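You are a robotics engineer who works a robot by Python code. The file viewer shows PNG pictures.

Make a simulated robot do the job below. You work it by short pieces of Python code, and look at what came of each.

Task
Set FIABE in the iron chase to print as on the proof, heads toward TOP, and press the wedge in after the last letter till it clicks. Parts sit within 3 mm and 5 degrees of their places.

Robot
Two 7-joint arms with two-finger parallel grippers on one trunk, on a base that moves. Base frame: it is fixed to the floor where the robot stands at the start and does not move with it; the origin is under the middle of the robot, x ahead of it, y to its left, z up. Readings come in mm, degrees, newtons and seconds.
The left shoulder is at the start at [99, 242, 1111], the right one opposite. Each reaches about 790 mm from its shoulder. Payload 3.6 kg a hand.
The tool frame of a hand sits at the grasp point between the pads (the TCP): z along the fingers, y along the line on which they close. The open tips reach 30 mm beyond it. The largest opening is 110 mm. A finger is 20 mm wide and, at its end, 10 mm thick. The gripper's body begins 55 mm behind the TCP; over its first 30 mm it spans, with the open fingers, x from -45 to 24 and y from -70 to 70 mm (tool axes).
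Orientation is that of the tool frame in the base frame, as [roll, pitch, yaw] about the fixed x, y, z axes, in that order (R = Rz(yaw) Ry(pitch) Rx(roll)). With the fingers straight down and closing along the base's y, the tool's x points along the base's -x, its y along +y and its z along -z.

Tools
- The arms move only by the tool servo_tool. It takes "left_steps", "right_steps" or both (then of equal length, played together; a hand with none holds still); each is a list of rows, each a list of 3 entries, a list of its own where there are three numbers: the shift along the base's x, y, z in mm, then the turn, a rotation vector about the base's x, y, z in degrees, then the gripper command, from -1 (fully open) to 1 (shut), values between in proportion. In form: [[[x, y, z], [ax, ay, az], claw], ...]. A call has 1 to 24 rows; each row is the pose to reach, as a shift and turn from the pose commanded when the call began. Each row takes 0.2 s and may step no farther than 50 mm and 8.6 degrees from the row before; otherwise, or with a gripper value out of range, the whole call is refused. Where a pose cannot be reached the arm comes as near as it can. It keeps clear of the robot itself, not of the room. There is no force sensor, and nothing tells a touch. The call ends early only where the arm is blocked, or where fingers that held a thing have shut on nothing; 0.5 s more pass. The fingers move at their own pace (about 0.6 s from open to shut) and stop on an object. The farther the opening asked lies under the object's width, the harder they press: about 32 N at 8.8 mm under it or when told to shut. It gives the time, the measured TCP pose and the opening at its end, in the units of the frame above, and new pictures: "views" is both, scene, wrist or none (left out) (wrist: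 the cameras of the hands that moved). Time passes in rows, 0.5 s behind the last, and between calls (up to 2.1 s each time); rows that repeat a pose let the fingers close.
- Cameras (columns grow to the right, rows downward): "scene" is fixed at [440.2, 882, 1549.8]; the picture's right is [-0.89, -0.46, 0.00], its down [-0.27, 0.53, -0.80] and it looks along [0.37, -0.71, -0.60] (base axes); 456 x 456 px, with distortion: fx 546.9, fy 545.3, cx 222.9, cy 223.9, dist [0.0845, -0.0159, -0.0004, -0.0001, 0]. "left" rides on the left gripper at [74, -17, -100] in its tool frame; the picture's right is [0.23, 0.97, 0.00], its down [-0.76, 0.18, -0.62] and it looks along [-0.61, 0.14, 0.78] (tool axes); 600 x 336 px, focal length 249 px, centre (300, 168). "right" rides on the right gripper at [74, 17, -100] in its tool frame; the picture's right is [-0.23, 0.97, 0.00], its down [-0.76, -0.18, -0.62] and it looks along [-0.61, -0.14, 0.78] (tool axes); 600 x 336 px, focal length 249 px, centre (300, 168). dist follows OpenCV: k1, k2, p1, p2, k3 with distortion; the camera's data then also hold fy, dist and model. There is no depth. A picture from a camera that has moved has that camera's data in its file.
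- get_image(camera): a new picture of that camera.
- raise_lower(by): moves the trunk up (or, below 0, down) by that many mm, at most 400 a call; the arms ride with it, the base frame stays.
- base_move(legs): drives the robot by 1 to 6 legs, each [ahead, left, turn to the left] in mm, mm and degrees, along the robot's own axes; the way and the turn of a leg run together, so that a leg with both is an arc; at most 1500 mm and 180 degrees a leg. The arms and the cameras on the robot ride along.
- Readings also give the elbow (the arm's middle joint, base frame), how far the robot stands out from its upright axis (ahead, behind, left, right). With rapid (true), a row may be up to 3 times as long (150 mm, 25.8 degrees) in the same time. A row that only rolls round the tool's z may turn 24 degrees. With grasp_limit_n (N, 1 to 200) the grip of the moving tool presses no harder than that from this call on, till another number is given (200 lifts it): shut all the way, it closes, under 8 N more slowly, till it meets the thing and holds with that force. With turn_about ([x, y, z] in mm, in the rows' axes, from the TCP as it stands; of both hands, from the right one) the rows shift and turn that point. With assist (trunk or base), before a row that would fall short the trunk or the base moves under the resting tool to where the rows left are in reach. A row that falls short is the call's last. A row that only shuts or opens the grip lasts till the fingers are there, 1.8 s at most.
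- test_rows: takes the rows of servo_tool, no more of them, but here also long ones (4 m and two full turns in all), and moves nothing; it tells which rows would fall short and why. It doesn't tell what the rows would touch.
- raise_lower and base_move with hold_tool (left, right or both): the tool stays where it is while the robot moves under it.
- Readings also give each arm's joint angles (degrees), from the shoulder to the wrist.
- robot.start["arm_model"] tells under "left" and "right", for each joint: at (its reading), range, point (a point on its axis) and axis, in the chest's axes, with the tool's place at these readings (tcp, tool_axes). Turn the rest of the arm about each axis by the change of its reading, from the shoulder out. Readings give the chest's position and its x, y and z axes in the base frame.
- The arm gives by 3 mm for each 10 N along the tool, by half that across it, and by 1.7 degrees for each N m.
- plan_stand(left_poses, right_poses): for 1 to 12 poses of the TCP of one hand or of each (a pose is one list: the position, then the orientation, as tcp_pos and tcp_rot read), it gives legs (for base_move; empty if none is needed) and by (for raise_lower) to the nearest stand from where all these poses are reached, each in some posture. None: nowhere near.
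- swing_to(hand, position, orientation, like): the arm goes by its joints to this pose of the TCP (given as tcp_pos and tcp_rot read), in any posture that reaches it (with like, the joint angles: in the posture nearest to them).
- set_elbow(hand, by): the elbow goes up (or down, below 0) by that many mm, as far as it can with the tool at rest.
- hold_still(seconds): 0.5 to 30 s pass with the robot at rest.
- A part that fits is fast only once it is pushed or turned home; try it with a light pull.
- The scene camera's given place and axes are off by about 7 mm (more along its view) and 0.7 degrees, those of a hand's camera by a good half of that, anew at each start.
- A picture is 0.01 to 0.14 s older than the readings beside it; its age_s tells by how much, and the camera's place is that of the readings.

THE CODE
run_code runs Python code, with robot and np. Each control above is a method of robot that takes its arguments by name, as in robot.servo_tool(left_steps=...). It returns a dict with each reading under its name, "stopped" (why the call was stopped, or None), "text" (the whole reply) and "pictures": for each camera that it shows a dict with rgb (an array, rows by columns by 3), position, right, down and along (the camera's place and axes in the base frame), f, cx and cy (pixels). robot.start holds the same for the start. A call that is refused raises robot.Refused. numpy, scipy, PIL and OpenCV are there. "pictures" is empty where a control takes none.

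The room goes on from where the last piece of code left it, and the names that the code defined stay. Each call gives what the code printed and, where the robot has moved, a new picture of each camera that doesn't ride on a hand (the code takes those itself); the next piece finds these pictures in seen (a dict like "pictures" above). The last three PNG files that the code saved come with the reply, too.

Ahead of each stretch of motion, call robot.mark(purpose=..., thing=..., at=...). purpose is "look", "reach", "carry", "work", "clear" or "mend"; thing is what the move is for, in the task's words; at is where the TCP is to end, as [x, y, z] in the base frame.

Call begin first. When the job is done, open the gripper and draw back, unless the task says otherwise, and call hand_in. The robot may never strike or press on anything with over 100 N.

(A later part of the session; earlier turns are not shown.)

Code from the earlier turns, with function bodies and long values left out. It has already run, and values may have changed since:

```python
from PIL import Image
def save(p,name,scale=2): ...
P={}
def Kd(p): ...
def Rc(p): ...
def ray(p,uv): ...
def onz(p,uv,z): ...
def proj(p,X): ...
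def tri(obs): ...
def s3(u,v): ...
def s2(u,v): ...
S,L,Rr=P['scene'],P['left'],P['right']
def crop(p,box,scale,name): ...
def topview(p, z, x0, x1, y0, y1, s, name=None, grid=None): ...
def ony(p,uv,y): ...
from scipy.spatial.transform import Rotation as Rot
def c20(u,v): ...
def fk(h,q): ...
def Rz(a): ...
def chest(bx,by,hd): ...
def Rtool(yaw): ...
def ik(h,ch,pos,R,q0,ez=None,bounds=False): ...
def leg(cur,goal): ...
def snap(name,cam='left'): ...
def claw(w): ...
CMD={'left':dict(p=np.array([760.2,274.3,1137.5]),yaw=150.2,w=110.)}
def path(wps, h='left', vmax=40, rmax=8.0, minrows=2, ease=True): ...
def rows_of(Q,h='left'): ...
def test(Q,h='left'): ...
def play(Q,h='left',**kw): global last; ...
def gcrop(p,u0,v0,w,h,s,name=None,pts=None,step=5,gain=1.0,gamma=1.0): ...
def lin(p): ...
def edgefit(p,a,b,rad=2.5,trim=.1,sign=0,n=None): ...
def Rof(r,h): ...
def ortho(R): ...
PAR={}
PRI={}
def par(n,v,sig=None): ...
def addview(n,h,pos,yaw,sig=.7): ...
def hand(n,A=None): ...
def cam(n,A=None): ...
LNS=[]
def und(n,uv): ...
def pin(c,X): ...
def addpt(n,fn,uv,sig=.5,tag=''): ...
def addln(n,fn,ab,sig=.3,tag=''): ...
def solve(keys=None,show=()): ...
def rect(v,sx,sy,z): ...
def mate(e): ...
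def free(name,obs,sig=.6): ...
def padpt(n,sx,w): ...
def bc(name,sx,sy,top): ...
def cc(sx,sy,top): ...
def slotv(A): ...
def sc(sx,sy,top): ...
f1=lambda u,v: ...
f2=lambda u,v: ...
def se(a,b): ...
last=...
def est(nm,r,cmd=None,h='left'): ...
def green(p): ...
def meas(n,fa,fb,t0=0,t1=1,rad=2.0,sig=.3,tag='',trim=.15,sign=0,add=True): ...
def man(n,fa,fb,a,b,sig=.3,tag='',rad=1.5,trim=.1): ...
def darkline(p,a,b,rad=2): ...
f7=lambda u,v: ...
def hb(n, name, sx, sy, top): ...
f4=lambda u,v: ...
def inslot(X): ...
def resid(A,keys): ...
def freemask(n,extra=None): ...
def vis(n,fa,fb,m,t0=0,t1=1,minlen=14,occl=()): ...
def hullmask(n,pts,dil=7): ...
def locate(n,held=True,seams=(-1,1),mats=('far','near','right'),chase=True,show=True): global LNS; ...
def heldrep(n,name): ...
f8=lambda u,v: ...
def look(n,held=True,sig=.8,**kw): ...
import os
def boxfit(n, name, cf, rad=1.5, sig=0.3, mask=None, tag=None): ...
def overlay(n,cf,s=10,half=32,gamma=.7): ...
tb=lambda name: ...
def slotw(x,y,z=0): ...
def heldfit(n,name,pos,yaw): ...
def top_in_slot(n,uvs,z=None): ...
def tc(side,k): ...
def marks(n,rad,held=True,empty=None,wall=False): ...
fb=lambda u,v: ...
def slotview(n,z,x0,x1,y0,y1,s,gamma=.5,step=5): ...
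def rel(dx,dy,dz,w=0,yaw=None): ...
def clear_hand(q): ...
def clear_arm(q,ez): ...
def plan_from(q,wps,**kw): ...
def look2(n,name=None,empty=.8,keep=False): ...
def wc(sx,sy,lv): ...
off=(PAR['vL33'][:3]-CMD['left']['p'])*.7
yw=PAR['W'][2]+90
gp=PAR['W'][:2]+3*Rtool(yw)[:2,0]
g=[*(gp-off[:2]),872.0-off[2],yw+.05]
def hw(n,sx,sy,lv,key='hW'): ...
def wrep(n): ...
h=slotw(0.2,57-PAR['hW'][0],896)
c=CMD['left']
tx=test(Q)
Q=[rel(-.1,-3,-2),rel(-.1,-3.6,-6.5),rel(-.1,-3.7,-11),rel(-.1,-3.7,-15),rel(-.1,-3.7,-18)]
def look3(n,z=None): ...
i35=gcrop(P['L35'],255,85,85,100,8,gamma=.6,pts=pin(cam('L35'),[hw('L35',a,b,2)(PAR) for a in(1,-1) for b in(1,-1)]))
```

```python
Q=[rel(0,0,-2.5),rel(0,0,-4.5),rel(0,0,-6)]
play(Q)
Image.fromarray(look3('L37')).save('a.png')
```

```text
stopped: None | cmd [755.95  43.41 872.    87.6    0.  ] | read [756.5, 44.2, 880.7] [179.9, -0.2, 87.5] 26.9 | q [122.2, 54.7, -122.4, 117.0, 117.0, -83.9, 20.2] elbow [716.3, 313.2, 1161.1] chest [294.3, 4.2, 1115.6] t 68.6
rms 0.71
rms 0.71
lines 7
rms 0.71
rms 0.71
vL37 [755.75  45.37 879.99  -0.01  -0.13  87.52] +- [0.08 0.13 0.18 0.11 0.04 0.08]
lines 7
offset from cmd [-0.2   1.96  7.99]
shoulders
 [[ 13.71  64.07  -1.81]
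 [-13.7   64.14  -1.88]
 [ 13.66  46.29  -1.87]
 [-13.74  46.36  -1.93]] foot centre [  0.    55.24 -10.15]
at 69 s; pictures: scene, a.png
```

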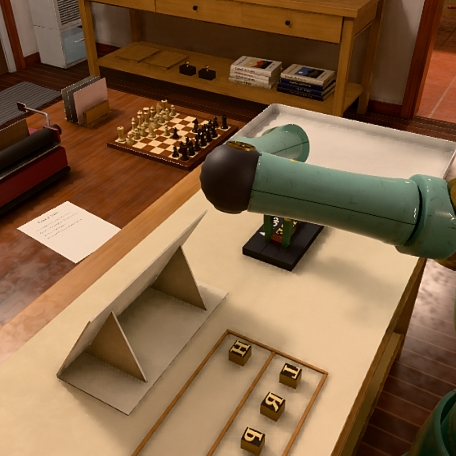

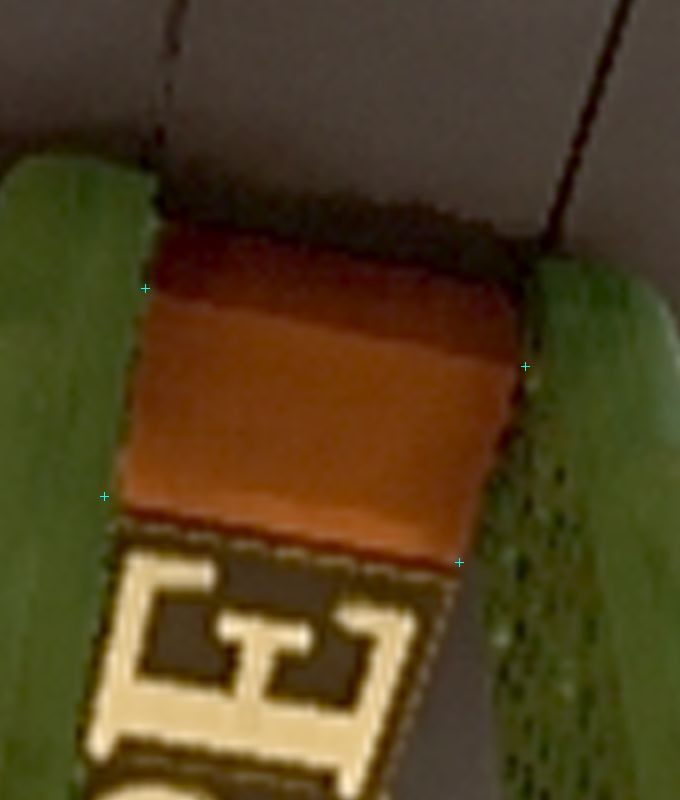

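```python
Q=[rel(0,0,5),rel(0,0,8.5),rel(0,0,10.2)]
play(Q)
Image.fromarray(look3('L38')).save('a.png')
```

```text
stopped: None | cmd [755.95  43.41 882.2   87.6    0.  ] | read [756.5, 44.1, 880.7] [180.0, -0.2, 87.5] 26.9 | q [122.5, 54.9, -122.4, 117.5, 117.1, -84.1, 20.6] elbow [722.5, 316.5, 1165.0] chest [296.7, 3.3, 1115.8] t 69.4
rms 0.7
rms 0.7
lines 7
rms 0.7
rms 0.7
vL38 [755.77  45.36 879.96   0.    -0.15  87.52] +- [0.07 0.13 0.18 0.11 0.04 0.08]
lines 7
offset from cmd [-0.19  1.95 -2.24]
shoulders
 [[ 13.73  64.07  -1.85]
 [-13.67  64.14  -1.92]
 [ 13.68  46.29  -1.91]
 [-13.72  46.36  -1.98]] foot centre [  0.02  55.24 -10.19]
at 69 s; pictures: scene, a.png
```

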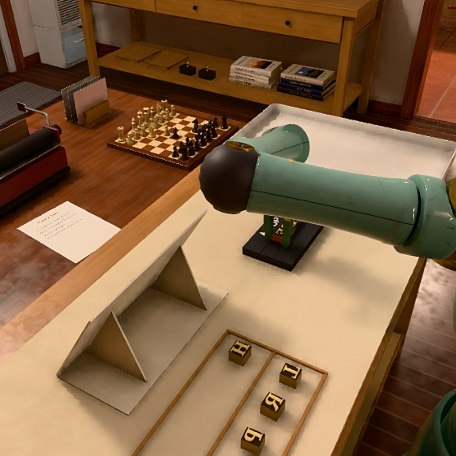

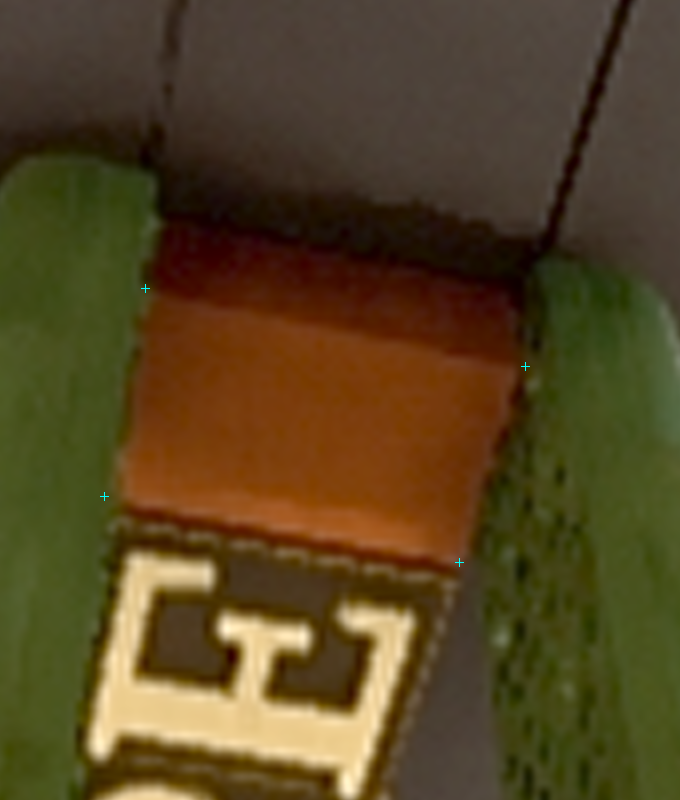

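```python
play([rel(0,0.4,1.3)])
_=look3('L39')
```

```text
stopped: None | cmd [755.97  43.81 883.5   87.6    0.  ] | read [756.5, 44.1, 880.7] [180.0, -0.2, 87.5] 26.9 | q [122.5, 54.9, -122.4, 117.5, 117.1, -84.1, 20.6] elbow [722.5, 316.5, 1165.0] chest [296.9, 3.3, 1115.9] t 69.7
rms 0.7
rms 0.7
lines 7
rms 0.7
rms 0.7
vL39 [755.76  45.36 879.96  -0.01  -0.15  87.53] +- [0.07 0.13 0.18 0.11 0.04 0.08]
lines 7
offset from cmd [-0.21  1.55 -3.54]
shoulders
 [[ 13.72  64.07  -1.84]
 [-13.68  64.14  -1.91]
 [ 13.68  46.29  -1.9 ]
 [-13.72  46.36  -1.97]] foot centre [  0.02  55.24 -10.18]
at 70 s; pictures: scene
```

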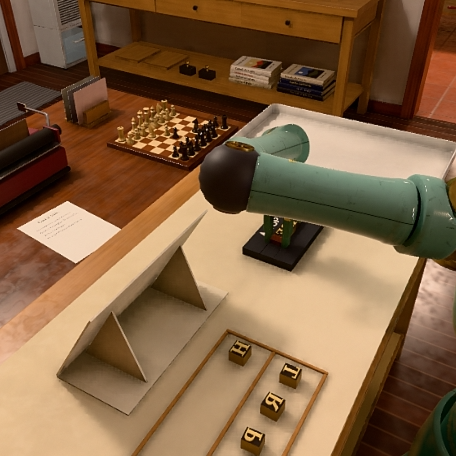

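```python
robot.mark(purpose='clear',thing='wedge',at=[745,20,1000])
Q0=[rel(0,0,-3.2),rel(0,0,-3.2,48)];q=Q0[-1]
Q=np.vstack([Q0,plan_from(q,[(q[0],q[1],905,87.6,70),(745,20,1000,87.6,110)])]);test(Q);play(Q)
OFF=np.array([0,1,0,0]);look('L40',held=False,seams=(1,-1));marks('L40',1.5,held=False);solve(['vL40'],show=['vL40'])
im=slotview('L40',11.8,-25,55,-75,75,9,gamma=.7);Image.fromarray(im).save('a.png')
p=robot.get_image(camera='scene')['pictures']['scene'];P['S40']=p
Image.fromarray(np.hstack([gcrop(S,0,160,420,296,2),gcrop(p,0,160,420,296,2)])).save('b.png')
```

```text
7 rows: every row is in reach
stopped: None | cmd [ 745.    20.  1000.    87.6  110. ] | read [744.1, 20.2, 1000.4] [-179.9, -0.2, 87.5] 109.0 | q [137.5, 50.6, -118.0, 115.3, 139.4, -97.9, 25.1] elbow [704.1, 303.0, 1223.5] chest [296.3, 3.2, 1116.1] t 71.9
rms 0.69
rms 0.69
vL40 [ 744.47   21.63 1000.46    0.04    0.02   87.57] +- [0.16 0.36 0.2  0.06 0.04 0.05]
lines 12
offset from cmd [-0.53  1.63  0.46 -0.03]
rms 0.69
vL40 [ 744.5    21.36 1000.38    0.06    0.03   87.55] +- [0.15 0.23 0.19 0.06 0.04 0.04]
at 72 s; pictures: scene, L40.png, a.png, b.png
```

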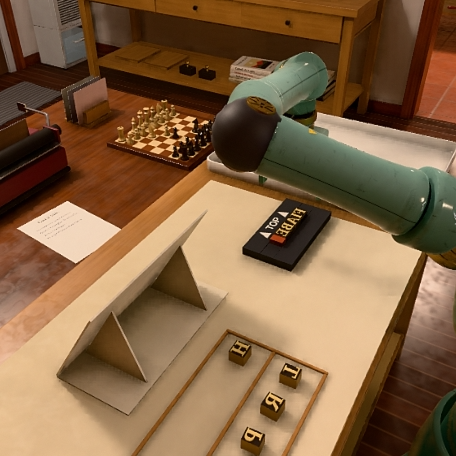

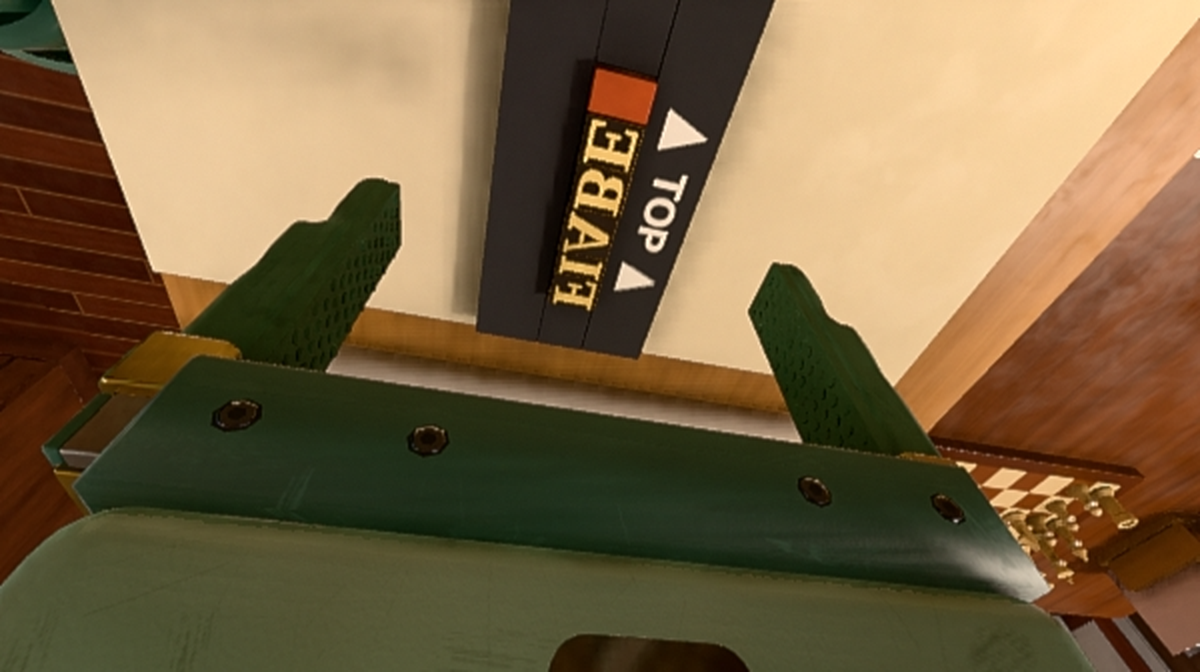

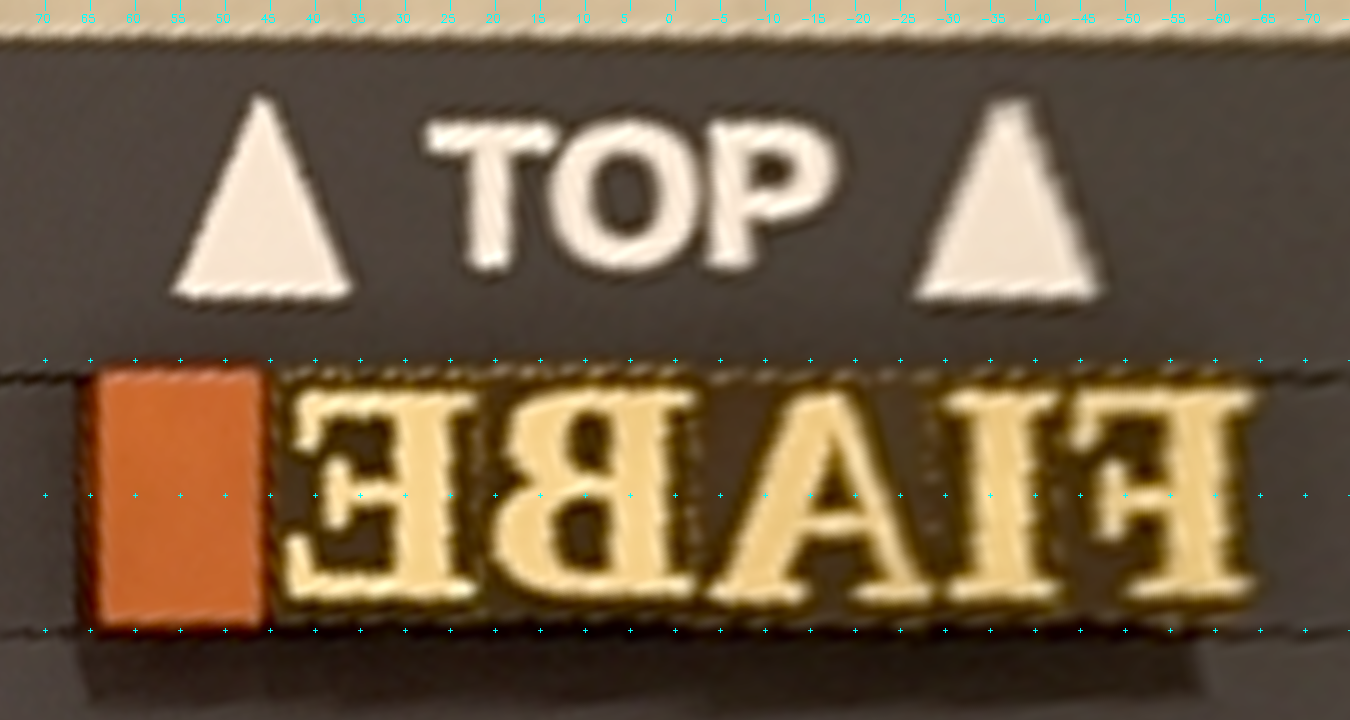

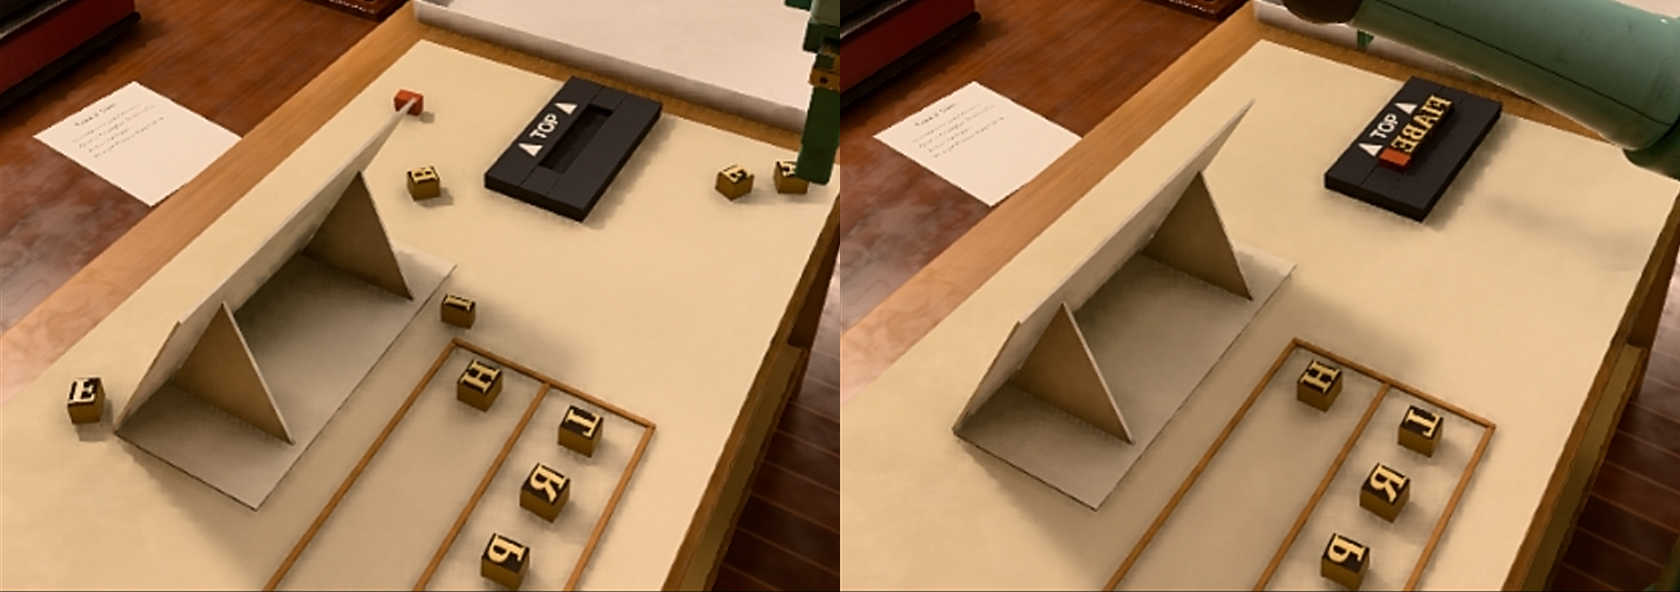

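Request:
hand_in()

```text
Handed in.
```

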